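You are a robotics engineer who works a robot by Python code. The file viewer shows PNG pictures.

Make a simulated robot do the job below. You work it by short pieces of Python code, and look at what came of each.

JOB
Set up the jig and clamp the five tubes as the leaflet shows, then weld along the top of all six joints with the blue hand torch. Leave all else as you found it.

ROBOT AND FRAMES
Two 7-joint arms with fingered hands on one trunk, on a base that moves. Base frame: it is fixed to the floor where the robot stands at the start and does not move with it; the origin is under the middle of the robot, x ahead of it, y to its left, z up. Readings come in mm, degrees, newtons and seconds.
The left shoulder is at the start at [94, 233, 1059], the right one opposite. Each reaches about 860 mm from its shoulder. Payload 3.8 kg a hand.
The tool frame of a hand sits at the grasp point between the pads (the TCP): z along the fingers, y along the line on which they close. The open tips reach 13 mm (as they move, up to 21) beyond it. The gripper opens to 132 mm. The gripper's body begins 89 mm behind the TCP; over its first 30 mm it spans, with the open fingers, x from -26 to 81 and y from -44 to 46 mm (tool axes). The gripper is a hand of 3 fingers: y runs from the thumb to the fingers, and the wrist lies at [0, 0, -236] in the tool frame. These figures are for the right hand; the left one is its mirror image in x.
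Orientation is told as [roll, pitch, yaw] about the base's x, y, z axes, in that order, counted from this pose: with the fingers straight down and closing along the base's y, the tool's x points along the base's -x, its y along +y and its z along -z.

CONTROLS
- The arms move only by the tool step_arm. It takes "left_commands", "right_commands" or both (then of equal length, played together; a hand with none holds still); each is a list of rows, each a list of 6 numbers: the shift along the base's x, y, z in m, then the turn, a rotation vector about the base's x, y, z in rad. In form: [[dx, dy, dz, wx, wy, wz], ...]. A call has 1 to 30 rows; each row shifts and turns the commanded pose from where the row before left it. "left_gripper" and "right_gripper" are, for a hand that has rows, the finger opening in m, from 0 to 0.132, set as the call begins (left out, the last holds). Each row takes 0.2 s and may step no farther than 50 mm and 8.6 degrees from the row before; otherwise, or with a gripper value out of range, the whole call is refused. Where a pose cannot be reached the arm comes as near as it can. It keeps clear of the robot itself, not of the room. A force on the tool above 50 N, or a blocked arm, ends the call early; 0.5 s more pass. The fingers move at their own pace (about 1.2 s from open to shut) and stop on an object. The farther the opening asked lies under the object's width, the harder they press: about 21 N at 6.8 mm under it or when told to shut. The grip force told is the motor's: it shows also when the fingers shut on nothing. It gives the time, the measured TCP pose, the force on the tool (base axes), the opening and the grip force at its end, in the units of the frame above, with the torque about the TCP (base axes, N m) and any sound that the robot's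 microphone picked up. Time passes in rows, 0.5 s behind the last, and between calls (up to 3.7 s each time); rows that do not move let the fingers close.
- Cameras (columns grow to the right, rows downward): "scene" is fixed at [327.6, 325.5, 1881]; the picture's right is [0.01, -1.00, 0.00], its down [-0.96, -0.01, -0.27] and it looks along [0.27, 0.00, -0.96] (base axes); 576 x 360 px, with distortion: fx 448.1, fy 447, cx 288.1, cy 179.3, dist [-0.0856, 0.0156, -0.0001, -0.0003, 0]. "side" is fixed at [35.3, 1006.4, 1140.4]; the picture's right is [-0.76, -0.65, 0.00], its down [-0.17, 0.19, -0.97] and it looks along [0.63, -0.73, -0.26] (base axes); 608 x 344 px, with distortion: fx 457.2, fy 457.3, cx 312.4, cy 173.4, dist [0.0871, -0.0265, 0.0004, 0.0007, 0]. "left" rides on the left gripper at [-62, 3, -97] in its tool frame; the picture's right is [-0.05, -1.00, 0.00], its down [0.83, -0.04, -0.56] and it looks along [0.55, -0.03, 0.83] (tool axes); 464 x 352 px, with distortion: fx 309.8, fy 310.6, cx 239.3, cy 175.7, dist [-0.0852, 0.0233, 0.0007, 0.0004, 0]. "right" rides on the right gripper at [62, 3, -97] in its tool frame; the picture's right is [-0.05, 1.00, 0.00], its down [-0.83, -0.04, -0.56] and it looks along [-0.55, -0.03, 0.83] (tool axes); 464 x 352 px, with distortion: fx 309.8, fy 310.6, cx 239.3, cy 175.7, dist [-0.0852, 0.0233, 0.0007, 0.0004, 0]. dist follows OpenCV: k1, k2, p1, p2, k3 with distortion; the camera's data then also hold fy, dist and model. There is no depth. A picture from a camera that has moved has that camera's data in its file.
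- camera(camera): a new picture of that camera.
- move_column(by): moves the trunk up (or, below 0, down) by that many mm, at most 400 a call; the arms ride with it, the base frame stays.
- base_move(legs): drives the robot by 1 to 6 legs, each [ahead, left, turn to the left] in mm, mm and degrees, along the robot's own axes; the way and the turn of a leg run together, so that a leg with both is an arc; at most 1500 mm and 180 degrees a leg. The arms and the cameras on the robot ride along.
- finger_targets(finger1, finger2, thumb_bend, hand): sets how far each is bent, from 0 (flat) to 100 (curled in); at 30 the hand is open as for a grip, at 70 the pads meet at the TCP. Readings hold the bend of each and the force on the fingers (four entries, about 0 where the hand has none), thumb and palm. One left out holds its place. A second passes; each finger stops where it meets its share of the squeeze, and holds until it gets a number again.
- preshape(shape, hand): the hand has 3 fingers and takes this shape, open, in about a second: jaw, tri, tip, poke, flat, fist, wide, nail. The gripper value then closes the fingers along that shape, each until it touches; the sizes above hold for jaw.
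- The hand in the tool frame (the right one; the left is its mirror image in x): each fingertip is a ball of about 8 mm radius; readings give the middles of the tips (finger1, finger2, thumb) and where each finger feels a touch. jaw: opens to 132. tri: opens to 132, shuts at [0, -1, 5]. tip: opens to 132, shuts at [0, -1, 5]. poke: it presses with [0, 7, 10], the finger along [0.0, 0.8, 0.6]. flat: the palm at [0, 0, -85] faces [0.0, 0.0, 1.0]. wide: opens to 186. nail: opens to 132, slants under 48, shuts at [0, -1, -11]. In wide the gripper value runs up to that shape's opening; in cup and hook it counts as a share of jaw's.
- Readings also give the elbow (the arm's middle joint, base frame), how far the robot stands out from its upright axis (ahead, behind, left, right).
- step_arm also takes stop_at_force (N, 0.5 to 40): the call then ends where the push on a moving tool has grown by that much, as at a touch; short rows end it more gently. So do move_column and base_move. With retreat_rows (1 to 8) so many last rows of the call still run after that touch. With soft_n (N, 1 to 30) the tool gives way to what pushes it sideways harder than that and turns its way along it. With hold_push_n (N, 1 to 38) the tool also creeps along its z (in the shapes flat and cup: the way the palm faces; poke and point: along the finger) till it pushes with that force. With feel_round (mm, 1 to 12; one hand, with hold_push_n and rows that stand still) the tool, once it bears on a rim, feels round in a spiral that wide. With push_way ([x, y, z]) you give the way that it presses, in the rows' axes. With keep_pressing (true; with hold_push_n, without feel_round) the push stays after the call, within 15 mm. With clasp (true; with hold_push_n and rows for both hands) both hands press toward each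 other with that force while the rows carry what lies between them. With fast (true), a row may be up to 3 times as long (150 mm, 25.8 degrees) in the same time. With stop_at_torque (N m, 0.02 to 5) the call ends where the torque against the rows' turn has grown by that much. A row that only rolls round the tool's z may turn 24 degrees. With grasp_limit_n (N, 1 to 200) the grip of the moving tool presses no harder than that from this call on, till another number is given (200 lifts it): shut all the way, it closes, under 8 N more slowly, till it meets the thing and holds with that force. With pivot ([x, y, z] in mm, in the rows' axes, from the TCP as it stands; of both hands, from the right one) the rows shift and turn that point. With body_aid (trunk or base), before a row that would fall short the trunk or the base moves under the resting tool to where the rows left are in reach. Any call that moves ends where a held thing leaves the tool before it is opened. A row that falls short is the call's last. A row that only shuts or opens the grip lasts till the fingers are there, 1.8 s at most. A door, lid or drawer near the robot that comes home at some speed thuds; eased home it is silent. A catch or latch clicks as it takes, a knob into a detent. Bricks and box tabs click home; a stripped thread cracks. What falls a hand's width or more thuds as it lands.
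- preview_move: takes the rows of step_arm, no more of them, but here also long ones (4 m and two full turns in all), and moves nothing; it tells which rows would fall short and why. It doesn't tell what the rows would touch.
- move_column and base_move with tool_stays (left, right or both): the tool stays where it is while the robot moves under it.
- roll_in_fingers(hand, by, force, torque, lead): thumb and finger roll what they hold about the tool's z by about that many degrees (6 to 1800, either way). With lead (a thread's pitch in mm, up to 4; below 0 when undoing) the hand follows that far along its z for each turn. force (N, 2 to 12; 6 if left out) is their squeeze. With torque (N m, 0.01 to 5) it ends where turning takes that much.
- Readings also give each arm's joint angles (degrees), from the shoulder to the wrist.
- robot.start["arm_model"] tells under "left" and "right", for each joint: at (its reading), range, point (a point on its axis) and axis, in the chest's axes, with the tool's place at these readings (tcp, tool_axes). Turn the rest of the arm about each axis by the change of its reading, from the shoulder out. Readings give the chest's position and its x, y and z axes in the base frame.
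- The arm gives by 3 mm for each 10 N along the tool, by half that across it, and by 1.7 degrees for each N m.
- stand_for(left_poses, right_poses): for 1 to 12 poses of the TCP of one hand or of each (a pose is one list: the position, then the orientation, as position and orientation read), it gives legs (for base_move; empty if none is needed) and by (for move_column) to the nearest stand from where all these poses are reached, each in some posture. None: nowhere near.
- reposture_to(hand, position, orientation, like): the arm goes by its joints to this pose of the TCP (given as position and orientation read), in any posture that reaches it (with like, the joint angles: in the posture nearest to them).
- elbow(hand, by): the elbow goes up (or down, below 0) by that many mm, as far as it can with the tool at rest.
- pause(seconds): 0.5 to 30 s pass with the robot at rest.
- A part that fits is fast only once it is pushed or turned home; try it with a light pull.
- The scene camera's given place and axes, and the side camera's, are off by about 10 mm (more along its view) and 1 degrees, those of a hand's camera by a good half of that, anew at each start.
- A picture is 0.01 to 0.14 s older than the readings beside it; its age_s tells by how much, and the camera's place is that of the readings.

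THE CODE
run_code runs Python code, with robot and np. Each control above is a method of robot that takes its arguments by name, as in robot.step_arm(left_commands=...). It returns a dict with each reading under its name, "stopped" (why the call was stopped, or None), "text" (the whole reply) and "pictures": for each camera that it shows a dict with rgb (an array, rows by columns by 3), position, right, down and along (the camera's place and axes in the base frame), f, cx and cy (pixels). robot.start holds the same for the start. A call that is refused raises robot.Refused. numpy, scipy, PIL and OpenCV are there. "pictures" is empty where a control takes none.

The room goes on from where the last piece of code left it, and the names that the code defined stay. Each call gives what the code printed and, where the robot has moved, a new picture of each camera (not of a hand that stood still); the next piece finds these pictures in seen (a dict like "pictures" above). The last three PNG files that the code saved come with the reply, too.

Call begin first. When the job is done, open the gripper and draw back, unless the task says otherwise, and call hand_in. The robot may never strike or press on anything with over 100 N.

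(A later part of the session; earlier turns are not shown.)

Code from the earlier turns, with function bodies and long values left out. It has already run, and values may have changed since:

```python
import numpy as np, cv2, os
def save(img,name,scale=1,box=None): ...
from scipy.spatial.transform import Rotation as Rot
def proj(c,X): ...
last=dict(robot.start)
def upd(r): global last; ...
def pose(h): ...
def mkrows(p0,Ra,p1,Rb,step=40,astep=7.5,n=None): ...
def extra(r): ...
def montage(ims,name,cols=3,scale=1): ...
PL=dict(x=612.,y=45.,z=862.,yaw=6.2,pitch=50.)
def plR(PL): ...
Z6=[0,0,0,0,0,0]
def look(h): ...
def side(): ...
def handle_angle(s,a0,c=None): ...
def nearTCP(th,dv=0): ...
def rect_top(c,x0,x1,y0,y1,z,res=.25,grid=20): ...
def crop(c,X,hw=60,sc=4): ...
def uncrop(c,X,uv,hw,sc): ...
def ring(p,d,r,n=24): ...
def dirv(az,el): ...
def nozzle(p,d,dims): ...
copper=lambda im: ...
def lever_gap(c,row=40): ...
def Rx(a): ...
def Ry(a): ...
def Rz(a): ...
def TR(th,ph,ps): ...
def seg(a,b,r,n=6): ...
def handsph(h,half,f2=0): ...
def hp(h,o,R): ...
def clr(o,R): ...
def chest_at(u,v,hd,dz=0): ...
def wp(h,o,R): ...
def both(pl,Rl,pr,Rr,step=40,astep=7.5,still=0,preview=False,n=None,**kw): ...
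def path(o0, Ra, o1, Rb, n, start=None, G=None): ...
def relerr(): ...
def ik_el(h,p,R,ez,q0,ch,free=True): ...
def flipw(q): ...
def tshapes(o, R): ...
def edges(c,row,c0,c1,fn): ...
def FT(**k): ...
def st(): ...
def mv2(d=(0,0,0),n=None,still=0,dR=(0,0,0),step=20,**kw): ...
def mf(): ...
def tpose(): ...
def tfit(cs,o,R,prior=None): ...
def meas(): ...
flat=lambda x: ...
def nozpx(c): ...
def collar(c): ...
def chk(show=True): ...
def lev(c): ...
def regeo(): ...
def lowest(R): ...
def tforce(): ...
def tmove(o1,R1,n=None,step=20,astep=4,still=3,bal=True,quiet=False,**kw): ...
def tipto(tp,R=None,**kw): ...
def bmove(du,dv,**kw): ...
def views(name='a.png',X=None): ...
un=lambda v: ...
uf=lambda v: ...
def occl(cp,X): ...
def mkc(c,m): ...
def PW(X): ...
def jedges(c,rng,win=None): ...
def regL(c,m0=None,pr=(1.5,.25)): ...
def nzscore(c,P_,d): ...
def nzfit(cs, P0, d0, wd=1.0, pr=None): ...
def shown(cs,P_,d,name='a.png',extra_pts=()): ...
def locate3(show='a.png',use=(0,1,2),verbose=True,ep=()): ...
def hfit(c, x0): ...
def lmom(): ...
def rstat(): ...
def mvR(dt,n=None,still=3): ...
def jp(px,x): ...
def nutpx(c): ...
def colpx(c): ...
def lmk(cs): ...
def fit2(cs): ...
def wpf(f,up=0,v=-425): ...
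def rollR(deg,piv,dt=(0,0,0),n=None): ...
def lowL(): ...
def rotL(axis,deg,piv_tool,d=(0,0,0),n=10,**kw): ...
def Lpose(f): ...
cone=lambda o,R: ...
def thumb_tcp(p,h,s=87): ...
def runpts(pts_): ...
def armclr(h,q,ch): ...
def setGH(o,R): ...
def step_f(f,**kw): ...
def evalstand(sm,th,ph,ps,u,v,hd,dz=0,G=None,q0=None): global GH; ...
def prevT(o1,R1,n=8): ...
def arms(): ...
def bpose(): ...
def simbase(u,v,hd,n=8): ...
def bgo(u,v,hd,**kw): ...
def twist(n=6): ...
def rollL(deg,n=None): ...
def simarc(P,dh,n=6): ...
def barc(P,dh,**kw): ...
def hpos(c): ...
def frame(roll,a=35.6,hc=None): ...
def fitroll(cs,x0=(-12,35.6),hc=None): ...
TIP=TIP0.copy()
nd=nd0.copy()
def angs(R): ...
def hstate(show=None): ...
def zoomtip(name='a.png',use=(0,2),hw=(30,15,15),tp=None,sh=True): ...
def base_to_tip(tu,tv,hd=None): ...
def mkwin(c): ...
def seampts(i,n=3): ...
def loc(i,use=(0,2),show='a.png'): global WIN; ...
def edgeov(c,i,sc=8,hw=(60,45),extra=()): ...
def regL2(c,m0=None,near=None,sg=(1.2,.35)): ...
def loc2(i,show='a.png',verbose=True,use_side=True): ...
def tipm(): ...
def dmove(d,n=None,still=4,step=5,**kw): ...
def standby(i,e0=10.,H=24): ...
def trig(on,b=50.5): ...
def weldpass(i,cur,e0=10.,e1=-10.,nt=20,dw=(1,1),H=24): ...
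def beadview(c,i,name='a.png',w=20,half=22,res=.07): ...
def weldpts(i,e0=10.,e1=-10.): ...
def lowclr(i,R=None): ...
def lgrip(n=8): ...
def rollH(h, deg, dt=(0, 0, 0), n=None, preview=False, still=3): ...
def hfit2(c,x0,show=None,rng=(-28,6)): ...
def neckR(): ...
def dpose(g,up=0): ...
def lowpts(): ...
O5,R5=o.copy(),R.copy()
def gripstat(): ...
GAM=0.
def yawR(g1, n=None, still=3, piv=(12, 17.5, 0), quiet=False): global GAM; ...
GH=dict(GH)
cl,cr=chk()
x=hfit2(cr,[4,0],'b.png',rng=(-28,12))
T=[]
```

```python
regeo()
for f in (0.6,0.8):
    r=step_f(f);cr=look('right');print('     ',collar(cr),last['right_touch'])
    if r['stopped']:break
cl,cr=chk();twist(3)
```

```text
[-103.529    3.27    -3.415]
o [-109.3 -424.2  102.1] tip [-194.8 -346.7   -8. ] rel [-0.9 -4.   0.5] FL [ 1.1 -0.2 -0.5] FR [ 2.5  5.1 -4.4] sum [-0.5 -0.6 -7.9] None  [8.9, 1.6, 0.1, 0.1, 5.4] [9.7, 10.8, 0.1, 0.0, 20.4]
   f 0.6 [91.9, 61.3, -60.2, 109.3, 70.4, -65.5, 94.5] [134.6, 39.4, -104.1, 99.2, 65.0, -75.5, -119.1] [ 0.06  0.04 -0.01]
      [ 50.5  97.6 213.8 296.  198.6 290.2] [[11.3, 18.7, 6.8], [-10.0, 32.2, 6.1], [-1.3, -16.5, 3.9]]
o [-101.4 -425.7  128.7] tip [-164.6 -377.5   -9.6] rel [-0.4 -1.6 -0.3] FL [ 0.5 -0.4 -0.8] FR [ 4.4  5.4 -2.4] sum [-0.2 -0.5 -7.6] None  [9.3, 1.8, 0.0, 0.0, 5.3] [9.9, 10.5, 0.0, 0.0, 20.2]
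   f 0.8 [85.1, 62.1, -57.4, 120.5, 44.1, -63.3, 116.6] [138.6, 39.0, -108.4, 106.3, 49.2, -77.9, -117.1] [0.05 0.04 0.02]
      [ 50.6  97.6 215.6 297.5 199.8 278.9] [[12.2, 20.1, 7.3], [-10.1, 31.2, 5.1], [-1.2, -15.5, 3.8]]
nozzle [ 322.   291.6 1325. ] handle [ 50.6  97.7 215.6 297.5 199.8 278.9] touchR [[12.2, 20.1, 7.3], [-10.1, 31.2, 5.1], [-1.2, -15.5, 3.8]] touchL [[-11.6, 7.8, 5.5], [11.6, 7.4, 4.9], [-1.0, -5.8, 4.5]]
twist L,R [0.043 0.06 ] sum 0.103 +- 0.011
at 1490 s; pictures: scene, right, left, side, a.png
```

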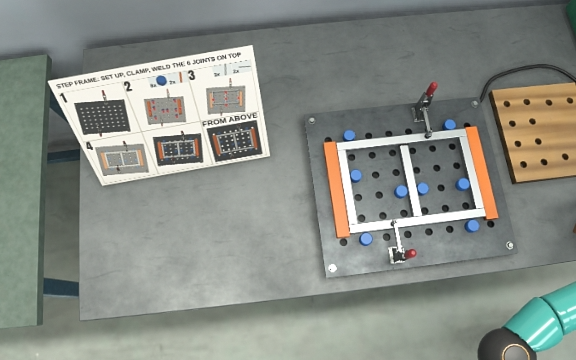

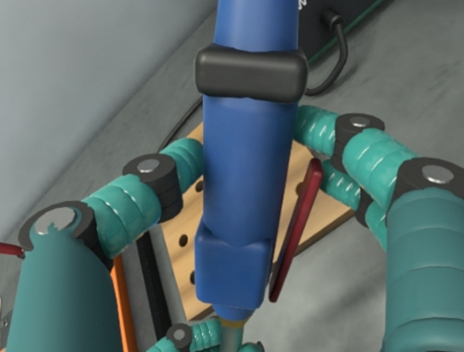

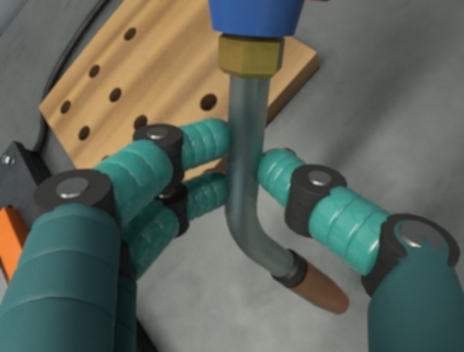

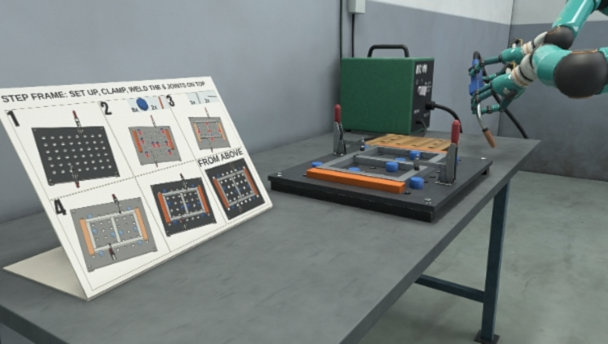

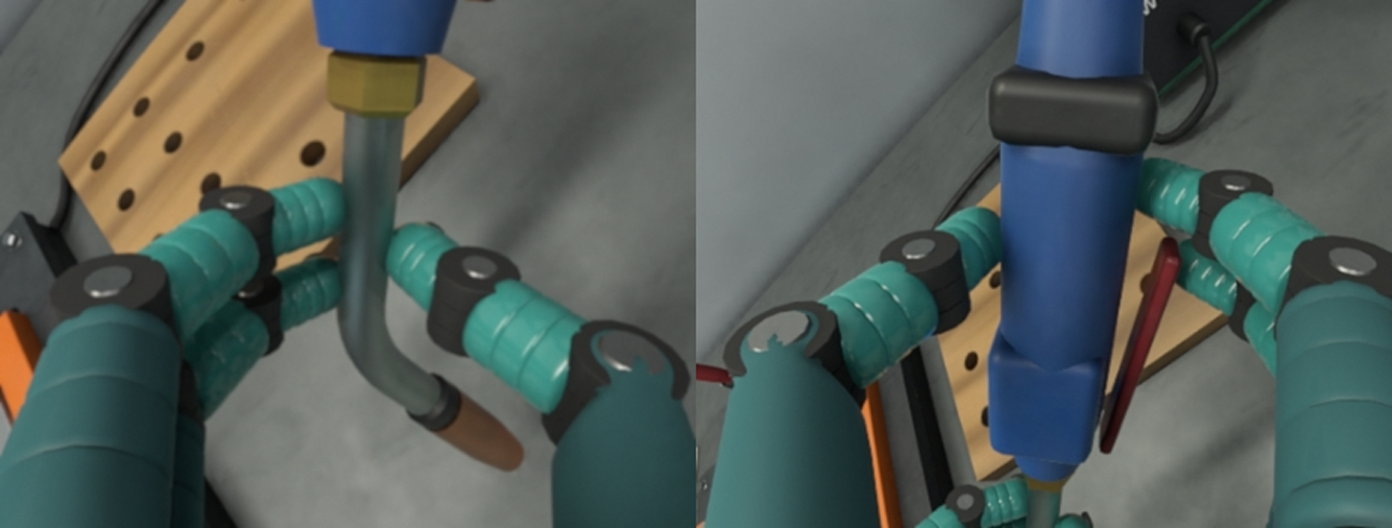

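```python
x=hfit2(cr,[3,1],'b.png',rng=(-28,12));print(x,neckR(),last['right_fingertips']);HC=x[0]
lgrip(6)
x,e,n=fitroll([look('left')],(-10,37));print(x,e,n)
rstat();print(collar(look('right')))
save(side()['rgb'],'a.png',5,box=(400,20,608,220))
```

```text
(array([1.256, 2.153]), np.float64(0.2), 76) [-137.999  -15.035   -4.009] [[11.5, 24.7, 6.9], [-12.6, 38.2, 3.4], [0.0, -23.4, 4.0]]
touch [[-12.1, 8.2, 4.7], [11.2, 6.9, 5.2], [-0.1, -6.2, 3.9]] z 4.44 M [ 0.066  0.037 -0.015] tips [[-12.4, 12.1, 5.4], [11.9, 13.5, 5.1], [0.3, -12.4, 3.1]] 9.8
[-12.554  37.679] 0.1777481035780452 [57]
FL [ 0.7  0.2 -0.7] FR [ 4.6  5.7 -2.4] ML(tool) [ 0.07  0.03 -0.04] ff [9.4, 1.7, 0.0, 0.0, 5.4] [9.6, 10.4, 0.0, 0.0, 19.7] gapL 9.8 touch [[11.8, 20.0, 7.7], [-9.6, 30.9, 4.9], [-1.1, -16.5, 3.1]]
[ 50.5  97.5 215.7 297.6 199.7 278.8]
at 1493 s; pictures: scene, side, b.png, a.png
```

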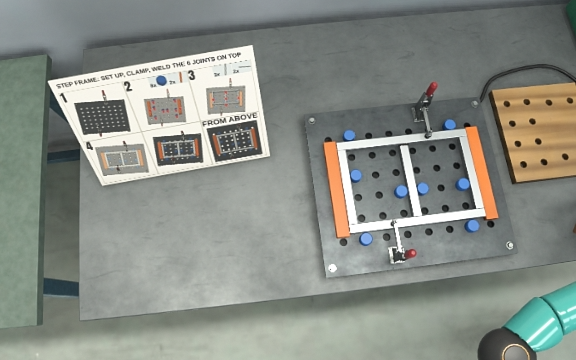

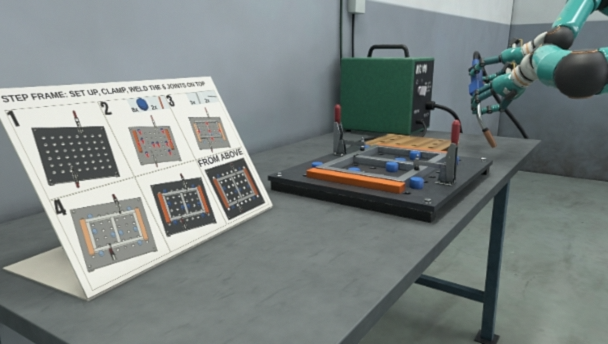

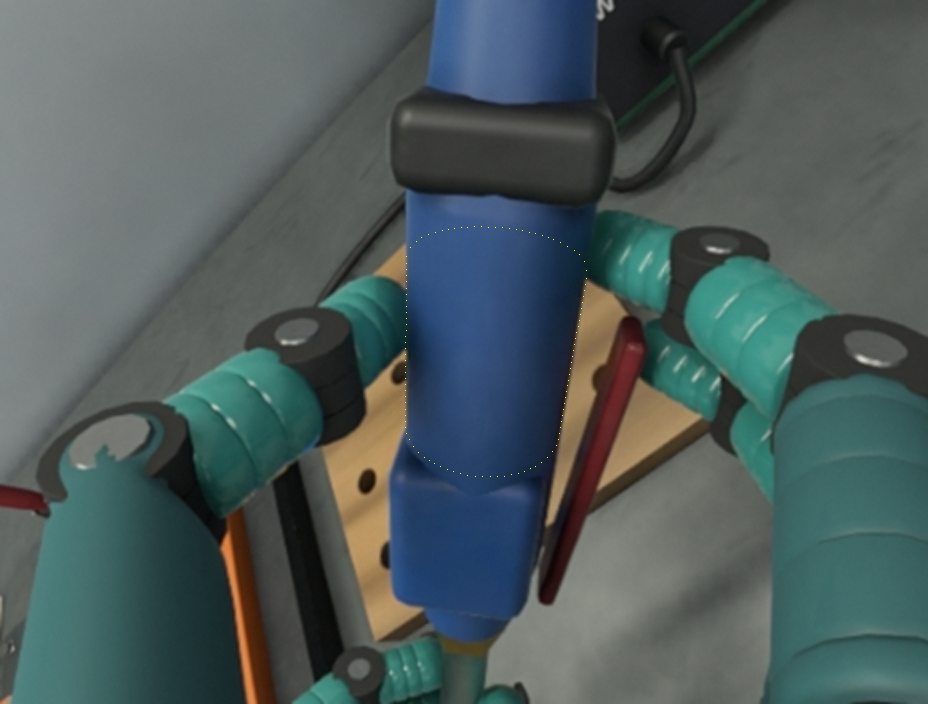

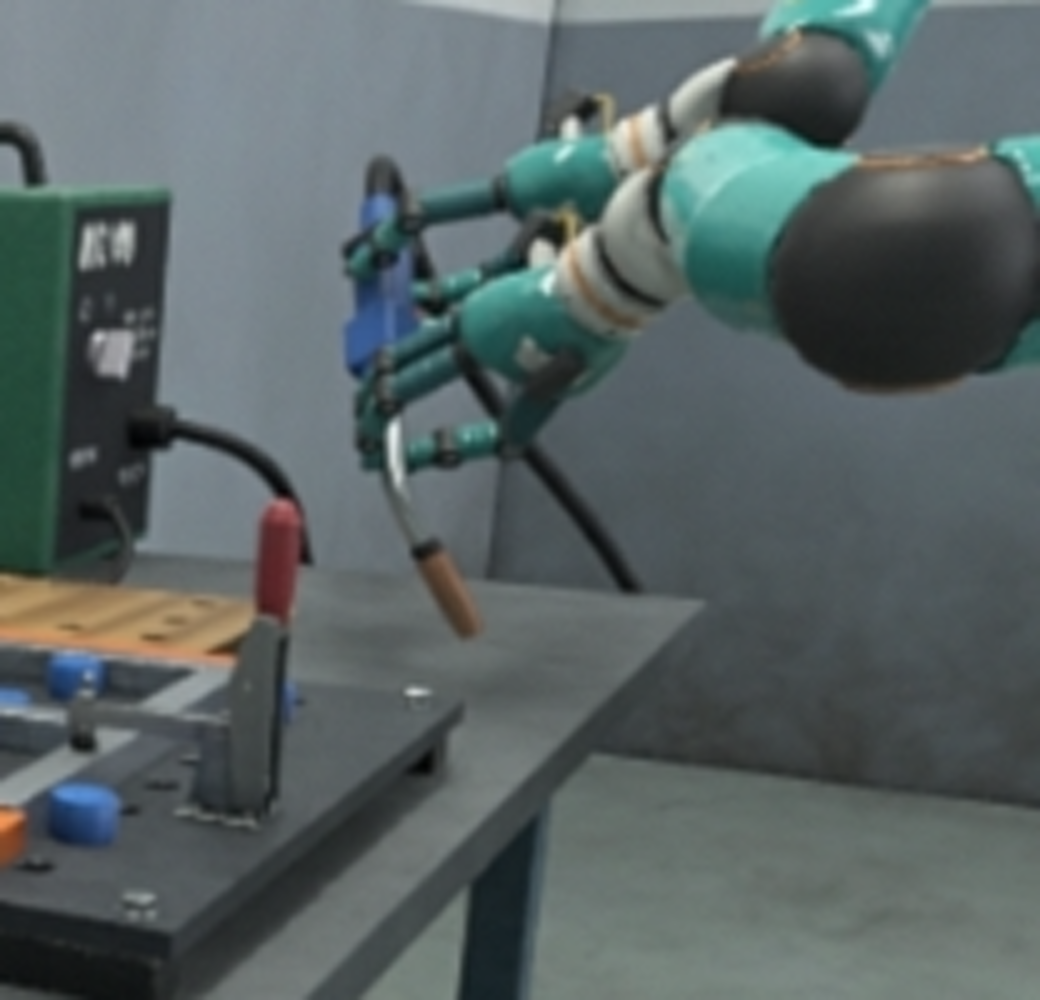

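```python
def axbal(target=.8,maxn=3):
    for i in range(maxn):
        fl,fr=tforce();e=fr[0]-target
        if abs(e)<.9: break
        o,R=tpose();d=plR(PL)@R[:,0]*np.clip(e*.8,-3,3)
        r=upd(robot.step_arm(left_commands=[Z6]*6,right_commands=[list(np.r_[d/2000,0,0,0])]*2+[Z6]*4))
    rstat()
def refit(hc0=None,x0=None,show=None):
    global HC,ROLL
    cr=look('right');h=hfit2(cr,HC if hc0 is None else hc0,show,rng=(-28,12))
    if h[1]<.5: HC=h[0]
    x,e,n=fitroll([look('left')],ROLL if x0 is None else x0);ROLL=x
    o,R=frame(*x);setGH(o,R);print('handle',h[0].round(1),h[1],'roll,a',x.round(1),round(e,2),'angs',angs(R),'tip',(o+R@TIP).round(1),'collar',collar(cr)[:2],'neck',neckR().round(1))
ROLL=np.array([-12.5,37.7]);axbal();refit()
```

```text
FL [ 4.5 -0.5 -0.4] FR [ 0.8  5.6 -2.7] ML(tool) [ 0.07 -0.   -0.02] ff [9.3, 1.8, 0.0, 0.1, 5.3] [9.3, 10.2, 0.0, 0.0, 19.1] gapL 9.7 touch [[12.0, 20.8, 6.6], [-10.2, 31.0, 5.6], [-0.5, -15.9, 3.8]]
handle [1.4 2.3] 0.13 roll,a [-14.  36.] 0.14 angs [ 49.3  32.6 -10.5] tip [-175.3 -373.3   -3.1] collar [48.9 96.1] neck [-137.2  -13.9   -5.1]
at 1494 s; pictures: scene, side
```

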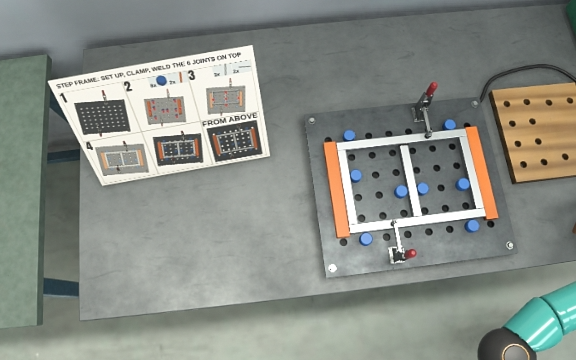

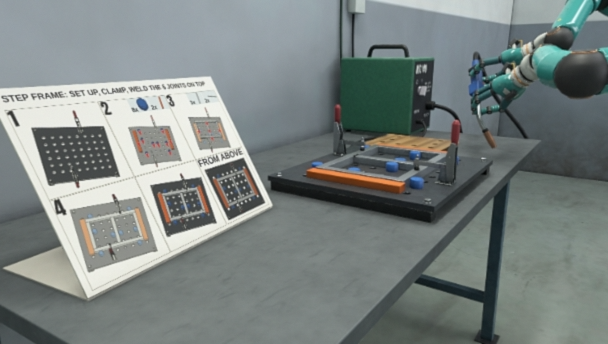

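```python
def qs():
    cr=look('right');cl=look('left');h=hfit2(cr,HC,rng=(-28,12));x=fitroll([cl],ROLL,h[0] if h[1]<.5 else HC)
    print('   handle',h[0].round(1),h[1],'roll,a',x[0].round(1),round(x[1],2),'collar',collar(cr)[:2],'ffR',last['right_finger forces'][:5],'ML',lmom(),'gapL',last['left_finger_gap']);return cl,cr
for R1,o1 in ((TR(54,30,-16),[-85,-430,190.]),(TR(58,28,-22),[-60,-440,250.])):
    tmove(np.array(o1),R1,step=5,astep=1.);cl,cr=qs()
arms();twist(3);cl,cr=chk()
```

```text
o [ -85.5 -429.3  189.5] tip [-154.2 -382.3   53.4] rel [-1.  -0.8  0.9] FL [ 5.2 -0.6 -0.2] FR [ 0.1  4.9 -3.1] sum [-0.5 -0.2 -7.5] None  [9.0, 1.9, 0.1, 0.0, 5.5] [9.8, 10.0, 0.1, 0.0, 19.3]
   handle [1.1 1.2] 0.33 roll,a [-14.   36.3] 0.19 collar [50.  97.2] ffR [9.0, 1.9, 0.1, 0.0, 5.5] ML [0.08 0.06 0.01] gapL 10.0
o [ -58.2 -440.4  251. ] tip [-121.7 -398.8  110.8] rel [ 0.4 -0.3  2.3] FL [ 3.8 -0.7 -0.1] FR [ 2.   4.6 -2.8] sum [-0.7 -0.1 -7.5] None  [8.6, 1.9, 0.1, 0.0, 5.5] [9.7, 9.8, 0.0, 0.0, 19.1]
   handle [ 0.7 -0.1] 0.31 roll,a [-10.5  36.3] 0.21 collar [50.4 97.6] ffR [8.6, 1.9, 0.1, 0.0, 5.5] ML [0.08 0.04 0.  ] gapL 10.0
   qL [94.6, 63.4, -51.4, 107.3, 65.6, -53.5, 100.1] qR [148.6, 35.7, -105.8, 88.4, 62.5, -82.9, -138.4] armclr [196, 511] elbows [-374.  -45.  275.] [-370. -706.  482.] clr [352. 483. 382.]
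twist L,R [0.064 0.046] sum 0.11 +- 0.012
nozzle [ 321.2  290.8 1290. ] handle [ 50.4  97.5 215.5 297.4 200.1 279.4] touchR [[11.9, 20.7, 6.9], [-9.8, 31.4, 4.7], [-0.6, -15.9, 3.4]] touchL [[-11.6, 8.7, 5.0], [11.3, 7.3, 5.1], [0.1, -7.1, 4.6]]
at 1502 s; pictures: scene, right, left, side, a.png
```

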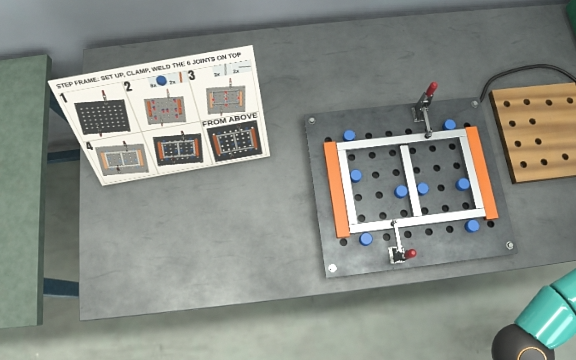

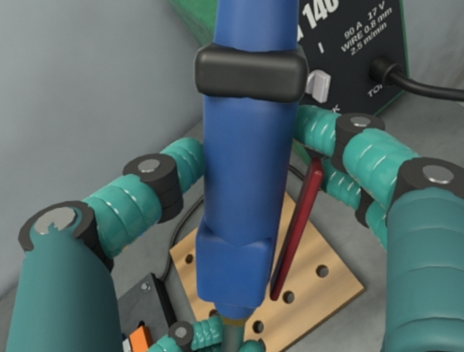

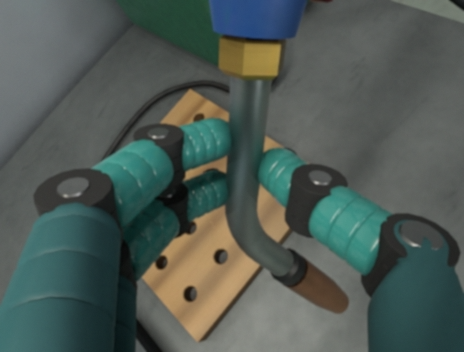

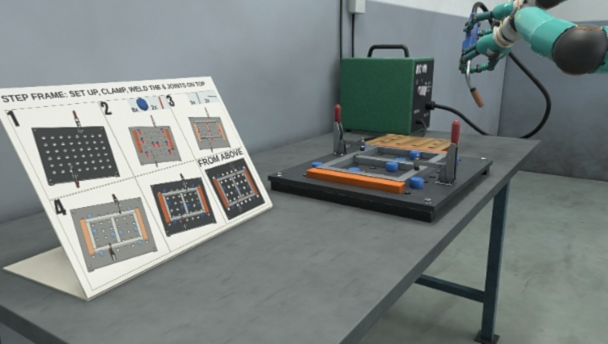

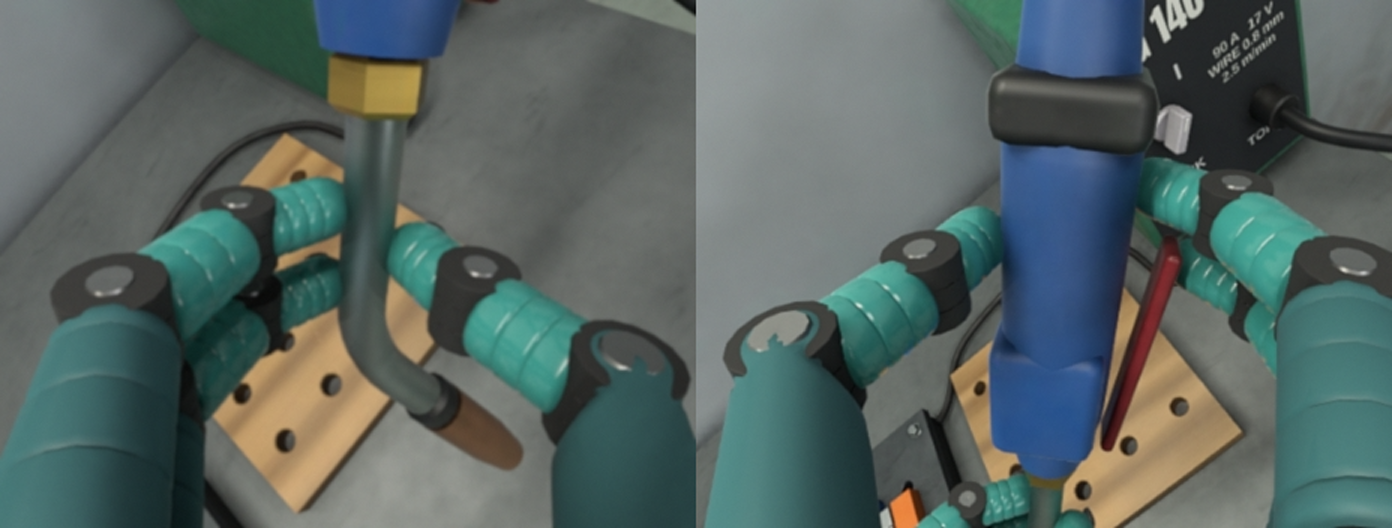

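```python
simbase(-690,-330,0.4);bgo(-690,-330,0.4);qs()
simbase(-640,-130,-6);bgo(-640,-130,-6);qs();twist(3);arms();cl,cr=chk()
```

```text
min clr L,R,torch,armL,armR [234. 370. 262. 139. 382.] tip end [-112.4 -248.9  110.7]
base [-694.6 -328.6    0.7] None  tip [-113.5 -246.7  110.4] FL [ 3.8 -0.  -0.7] FR [ 2.1  3.9 -2.4] sum [-0.6 -0.  -7.7] [8.2, 1.8, 0.0, 0.0, 5.9] [9.5, 9.9, 0.0, 0.0, 19.3]
   handle [ 0.8 -0. ] 0.28 roll,a [-11.   36.5] 0.11 collar [50.9 97.9] ffR [8.2, 1.8, 0.0, 0.0, 5.9] ML [0.05 0.03 0.  ] gapL 10.0
min clr L,R,torch,armL,armR [162. 274. 149. 102. 280.] tip end [ -53.4 -116.3  110.4]
base [-636.8 -128.    -6. ] None  tip [ -53.  -117.4  110.4] FL [ 2.5  0.5 -0.3] FR [ 3.3  3.9 -2.9] sum [-0.8 -0.4 -7.8] [8.1, 1.8, 0.0, 0.1, 6.0] [10.0, 9.8, 0.0, 0.0, 19.9]
   handle [0.5 0.8] 0.82 roll,a [-13.1  34.3] 0.12 collar [51.2 98.2] ffR [8.1, 1.8, 0.0, 0.1, 6.0] ML [ 0.11  0.05 -0.01] gapL 10.1
twist L,R [0.104 0.023] sum 0.127 +- 0.004
   qL [94.3, 63.5, -51.3, 107.5, 65.3, -53.2, 100.1] qR [148.6, 35.8, -105.7, 88.6, 62.6, -82.9, -138.1] armclr [104, 280] elbows [-264.  264.  275.] [-335. -395.  478.] clr [162. 274. 149.]
nozzle [ 321.4  291.4 1198. ] handle [ 51.2  98.2 215.1 296.8 200.  296.9] touchR [[12.0, 20.2, 6.9], [-9.0, 31.0, 4.5], [-1.2, -15.1, 4.7]] touchL [[-12.0, 6.6, 4.5], [10.5, 8.0, 5.0], [0.3, -7.3, 4.4]]
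at 1511 s; pictures: scene, right, left, side, a.png
```

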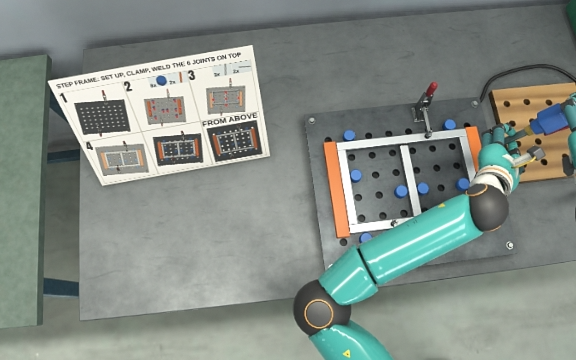

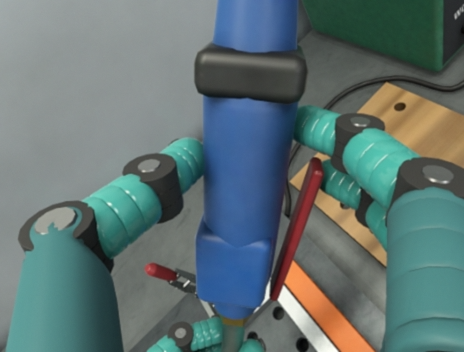

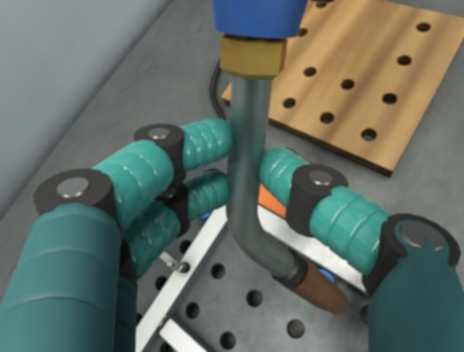

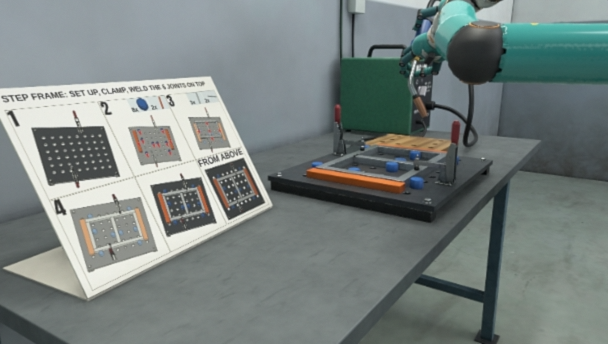

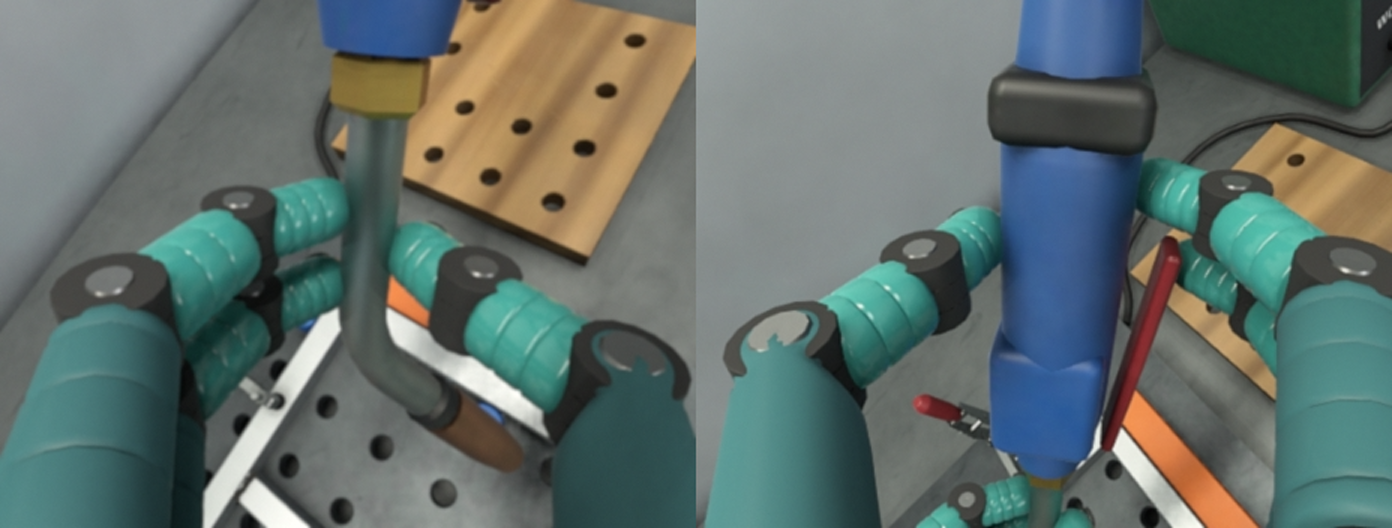

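```python
HC=np.array([1.,1.]);x,e,n=fitroll([look('left')],(-12,36.3));ROLL=x;o,R=frame(*x);setGH(o,R);print(x,angs(R))
simbase(-580,20,-4);bgo(-580,20,-4)
R1=TR(56,17,-25);o1=np.array([35,50,68.])-R1@TIP;print(tipm(),clr(o1,R1));prevT(o1,R1)
tmove(o1,R1,step=4,astep=.8);qs();axbal();twist(5);arms();cl,cr=chk()
```

```text
[-12.491  33.634] [ 59.5  27.6 -30.8]
min clr L,R,torch,armL,armR [138. 187. 106. 109. 220.] tip end [  3.   50.6 107.3]
base [-577.1   15.2   -4.1] None  tip [  2.8  52.6 107.5] FL [ 2.4 -0.  -0.3] FR [ 3.6  4.7 -3.2] sum [-0.7 -0.7 -8.3] [8.7, 2.0, 0.0, 0.1, 5.3] [10.2, 10.0, 0.1, 0.1, 19.7]
[  2.842  52.618 107.49 ] [130. 152. 110.]
every row is in reach
left fingertips at the last pose, as now bent (base frame): [[692.0, 90.0, 1066.0], [691.0, 104.0, 1046.0], [676.0, 80.0, 1045.0]]
right fingertips at the last pose, as now bent (base frame): [[691.0, -24.0, 1157.0], [683.0, -21.0, 1131.0], [701.0, 23.0, 1171.0]]
o [ 67.6  13.7 219.2] tip [34.1 52.2 68.1] rel [-0.4  0.8 -2.1] FL [ 3.2 -0.2 -0.3] FR [ 2.8  5.  -1.9] sum [-0.4 -0.6 -8. ] None  [8.8, 1.9, 0.0, 0.1, 5.4] [9.5, 10.1, 0.1, 0.1, 19.4]
   handle [1.4 4. ] 0.43 roll,a [-16.1  35.8] 0.25 collar [51.7 98.8] ffR [8.8, 1.9, 0.0, 0.1, 5.4] ML [ 0.04  0.04 -0.  ] gapL 10.0
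FL [ 4.3 -0.3 -0.4] FR [ 1.2  4.9 -1.9] ML(tool) [0.05 0.03 0.  ] ff [8.8, 1.9, 0.0, 0.0, 5.4] [9.5, 10.0, 0.1, 0.0, 19.2] gapL 10.0 touch [[12.2, 20.8, 7.4], [-9.8, 31.3, 5.2], [-0.7, -15.5, 3.9]]
twist L,R [0.072 0.042] sum 0.115 +- 0.011
   qL [84.3, 62.5, -50.2, 112.8, 42.2, -47.1, 109.0] qR [146.5, 34.0, -110.2, 97.8, 48.5, -86.5, -122.8] armclr [121, 156] elbows [-231.  436.  230.] [-260. -226.  467.] clr [129. 152. 111.]
nozzle [319.4 291.6 892. ] handle [ 51.1  98.2 215.3 296.7 200.6 296.1] touchR [[12.1, 19.5, 7.5], [-10.2, 31.2, 4.2], [-0.6, -15.3, 3.8]] touchL [[-11.3, 7.0, 5.0], [10.4, 6.9, 5.0], [0.9, -6.0, 3.7]]
at 1523 s; pictures: scene, right, left, side, a.png
```

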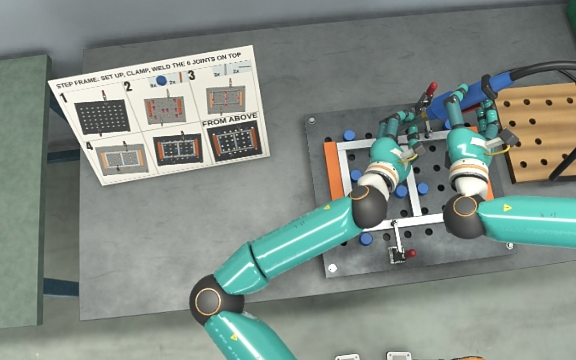

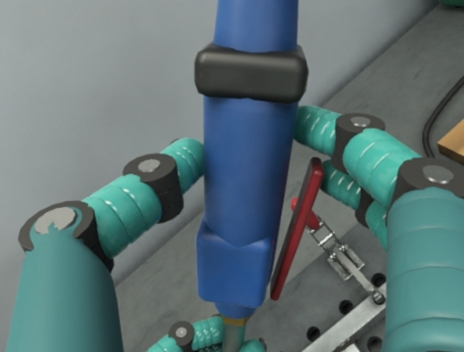

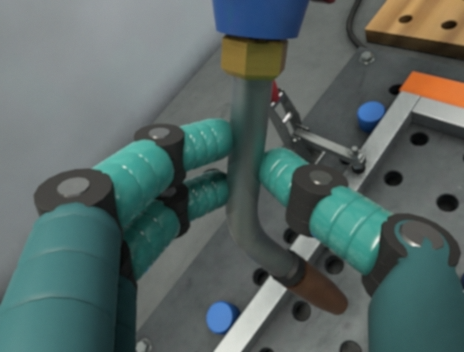

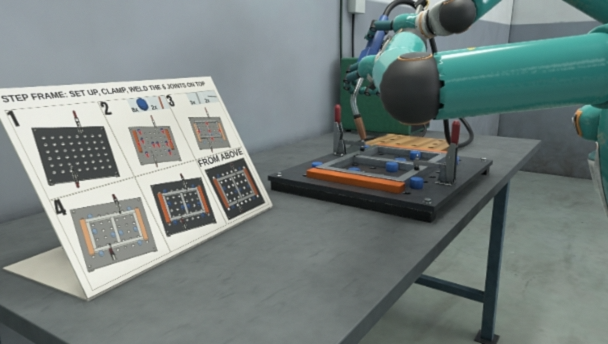

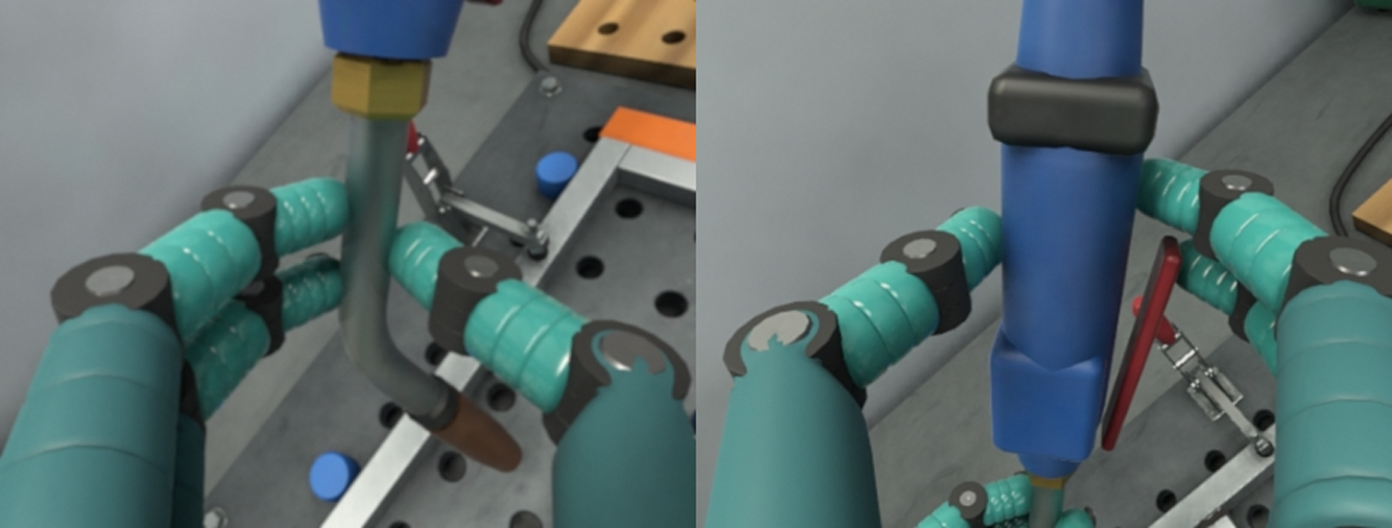

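```python
def npx(c=None):
    c=c or look('left');o_,R_=tpose();d0=R_@nd;P0=o_+R_@TIP-8*d0
    P_,d=nzfit([c],P0,d0,wd=3,pr=lambda P:(P-P0)*.25);return proj(c,PW(P_)).round(1)
def gs():
    cr=look('right');print('    nozzle px',npx(),'collar',collar(cr)[:2],'gapL',last['left_finger_gap']);return cr
ims=[gs()['rgb'][30:330,170:400]]
for g in (-2,1,4,7):
    ck=yawR(g,n=3);ims.append(gs()['rgb'][30:330,170:400])
    if ck or last['right_finger forces'][4]<3: break
montage(ims,'a.png',5,1.5)
```

```text
nozzle px [337.2 303.2] collar [51.1 98.2] gapL 10.0
yaw -2 click False None  ffR [8.7, 2.0, 0.0, 0.1, 4.9]
FL [ 4.6 -1.2 -0. ] FR [ 1.3  5.9 -2. ] ML(tool) [ 0.05  0.07 -0.  ] ff [8.7, 2.0, 0.0, 0.1, 4.9] [9.6, 10.5, 0.0, 0.0, 18.9] gapL 10.0 touch [[12.5, 20.0, 7.4], [-10.8, 32.0, 5.4], [0.7, -14.5, 4.2]]
    nozzle px [337.  303.4] collar [52.3 99.4] gapL 10.0
yaw 1 click False None  ffR [8.4, 2.2, 0.0, 0.0, 4.4]
FL [ 3.9 -1.1 -0.1] FR [ 1.2  6.  -2.3] ML(tool) [0.04 0.03 0.01] ff [8.4, 2.2, 0.0, 0.0, 4.4] [9.8, 10.3, 0.0, 0.0, 19.0] gapL 10.0 touch [[11.4, 20.5, 6.4], [-11.0, 32.2, 5.0], [0.6, -14.5, 3.7]]
    nozzle px [337.7 303.9] collar [ 56.4 103.2] gapL 10.0
yaw 4 click False None  ffR [8.1, 2.4, 0.0, 0.0, 4.4]
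FL [ 5.3 -1.4 -0. ] FR [ 0.6  5.8 -2. ] ML(tool) [0.08 0.02 0.03] ff [8.1, 2.4, 0.0, 0.0, 4.4] [9.5, 10.4, 0.0, 0.0, 19.0] gapL 10.0 touch [[11.1, 20.1, 6.9], [-10.3, 32.3, 4.9], [0.1, -13.5, 3.4]]
    nozzle px [337.6 304.7] collar [ 59.2 105.4] gapL 10.0
yaw 7 click False None  ffR [8.0, 2.5, 0.0, 0.0, 4.2]
FL [ 5.  -1.8 -0.1] FR [ 0.7  6.3 -2. ] ML(tool) [ 0.05  0.04 -0.03] ff [8.0, 2.5, 0.0, 0.0, 4.2] [9.6, 10.7, 0.1, 0.1, 18.8] gapL 10.0 touch [[11.6, 19.8, 7.6], [-11.2, 31.8, 5.4], [0.5, -13.8, 3.2]]
    nozzle px [337.7 305. ] collar [ 62.8 108. ] gapL 10.0
at 1528 s; pictures: scene, right, side, a.png
```

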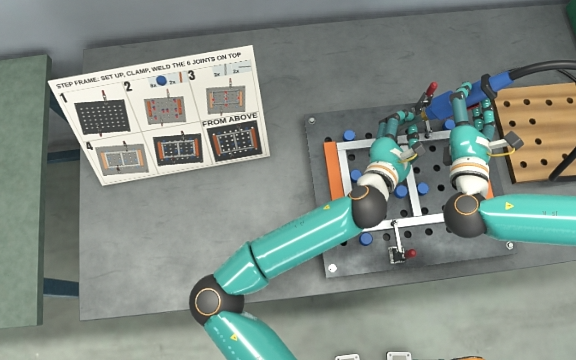

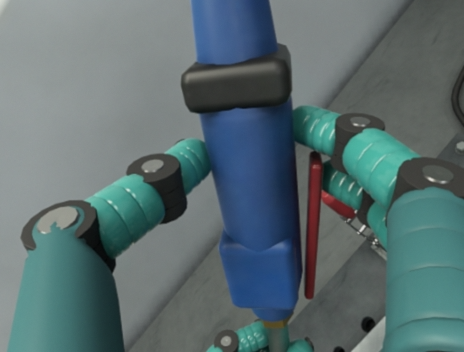

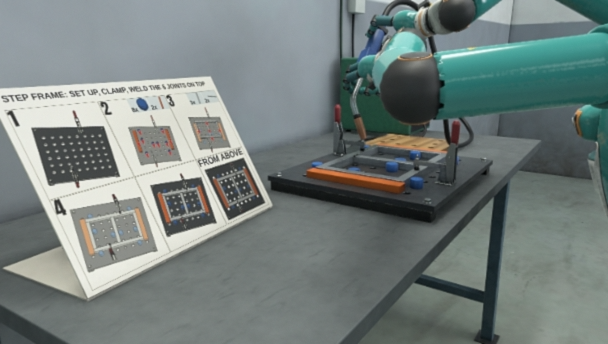

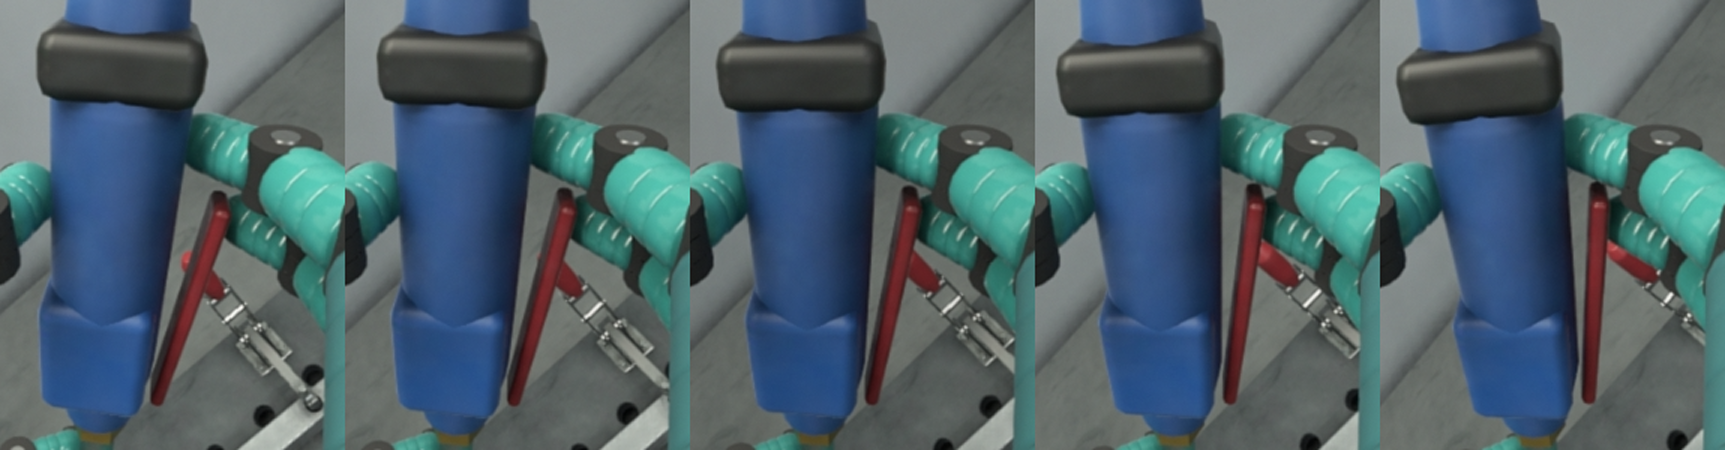

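```python
ims=[]
for g in (9,11,13):
    ck=yawR(g,n=2);ims.append(gs()['rgb'][30:330,170:400])
    if ck or last['right_finger forces'][4]<3: break
montage(ims,'a.png',3,1.5);twist(4)
```

```text
yaw 9 click True None heard: click ffR [7.9, 2.8, 0.0, 0.0, 4.2]
FL [ 5.1 -2.   0. ] FR [ 1.   6.4 -2. ] ML(tool) [ 0.08  0.06 -0.  ] ff [7.9, 2.8, 0.0, 0.0, 4.2] [9.8, 10.4, 0.0, 0.0, 18.6] gapL 10.0 touch [[10.8, 19.4, 7.6], [-12.1, 32.8, 5.7], [1.3, -13.4, 3.0]]
    nozzle px [338.2 305.1] collar [ 65.5 110.4] gapL 10.0
twist L,R [0.055 0.047] sum 0.102 +- 0.01
at 1531 s; pictures: scene, side, a.png
```

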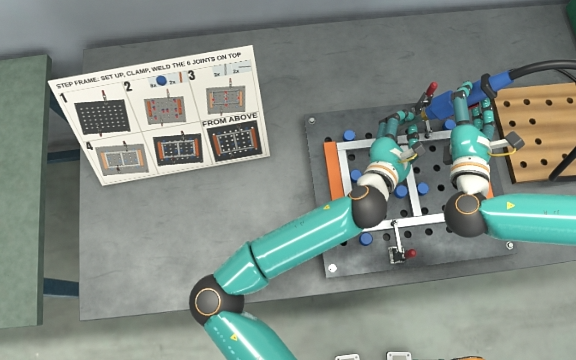

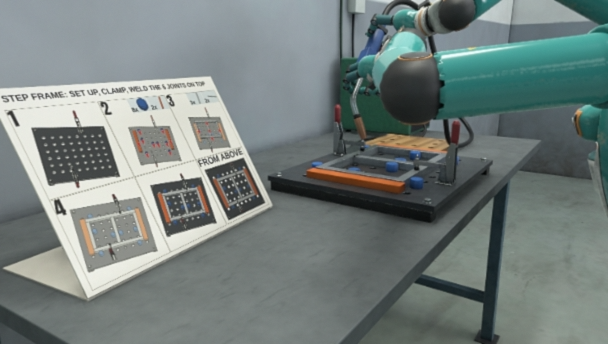

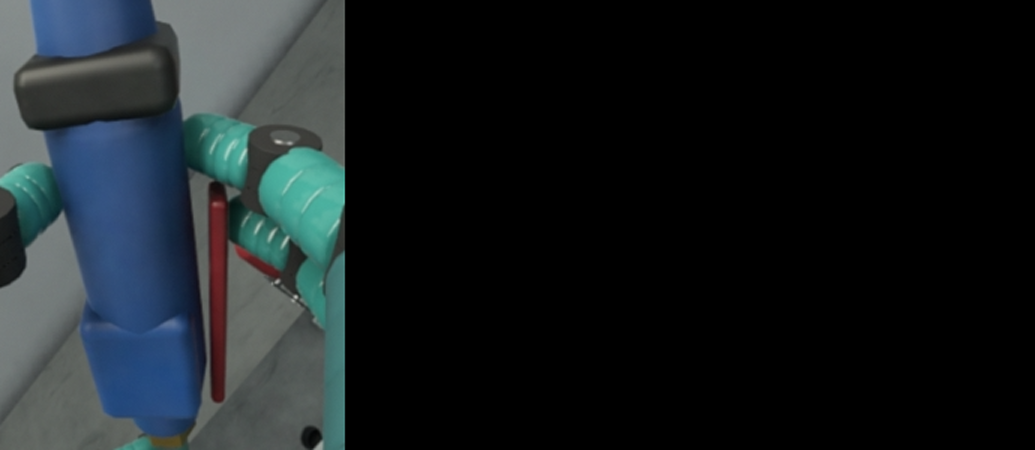

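```python
yawR(2,n=4);gs()
ck=yawR(10.5,n=5);gs()
yawR(2 if ck else -2,n=4);gs();cl,cr=chk()
```

```text
yaw 2 click False None  ffR [8.1, 2.3, 0.0, 0.0, 5.3]
FL [ 5.5  0.5 -0.3] FR [ 0.2  4.8 -1.6] ML(tool) [ 0.08  0.05 -0.07] ff [8.1, 2.3, 0.0, 0.0, 5.3] [9.9, 9.5, 0.0, 0.0, 19.4] gapL 10.0 touch [[11.2, 19.2, 7.0], [-10.6, 31.5, 5.2], [0.6, -13.4, 3.0]]
    nozzle px [340. 304.] collar [ 61.1 106.9] gapL 10.0
yaw 10.5 click False None  ffR [7.8, 2.8, 0.1, 0.0, 4.3]
FL [ 5.4 -1.9  0.1] FR [ 0.6  6.3 -2.3] ML(tool) [0.06 0.03 0.02] ff [7.8, 2.8, 0.1, 0.0, 4.3] [9.6, 10.6, 0.0, 0.0, 18.7] gapL 10.0 touch [[10.9, 20.4, 7.2], [-12.3, 32.6, 4.7], [0.8, -12.9, 2.8]]
    nozzle px [338.  305.5] collar [ 66.7 111.5] gapL 10.0
yaw -2 click False None  ffR [8.9, 1.9, 0.0, 0.0, 6.3]
FL [ 5.3 -0.  -0.9] FR [ 0.4  4.1 -1.5] ML(tool) [ 0.05  0.03 -0.06] ff [8.9, 1.9, 0.0, 0.0, 6.3] [9.8, 9.3, 0.0, 0.1, 19.4] gapL 10.0 touch [[12.5, 20.6, 7.7], [-11.0, 31.7, 4.5], [-0.5, -15.0, 3.7]]
    nozzle px [340.8 305.6] collar [ 56.8 103.1] gapL 10.0
nozzle [ 321.8  293.6 1068. ] handle [ 56.8 103.1 208.1 287.4 209.7 285. ] touchR [[12.5, 20.6, 7.7], [-11.0, 31.7, 4.5], [-0.5, -15.0, 3.7]] touchL [[-11.8, 6.8, 4.1], [11.1, 7.4, 5.4], [0.3, -6.5, 3.8]]
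at 1536 s; pictures: scene, right, side, a.png
```

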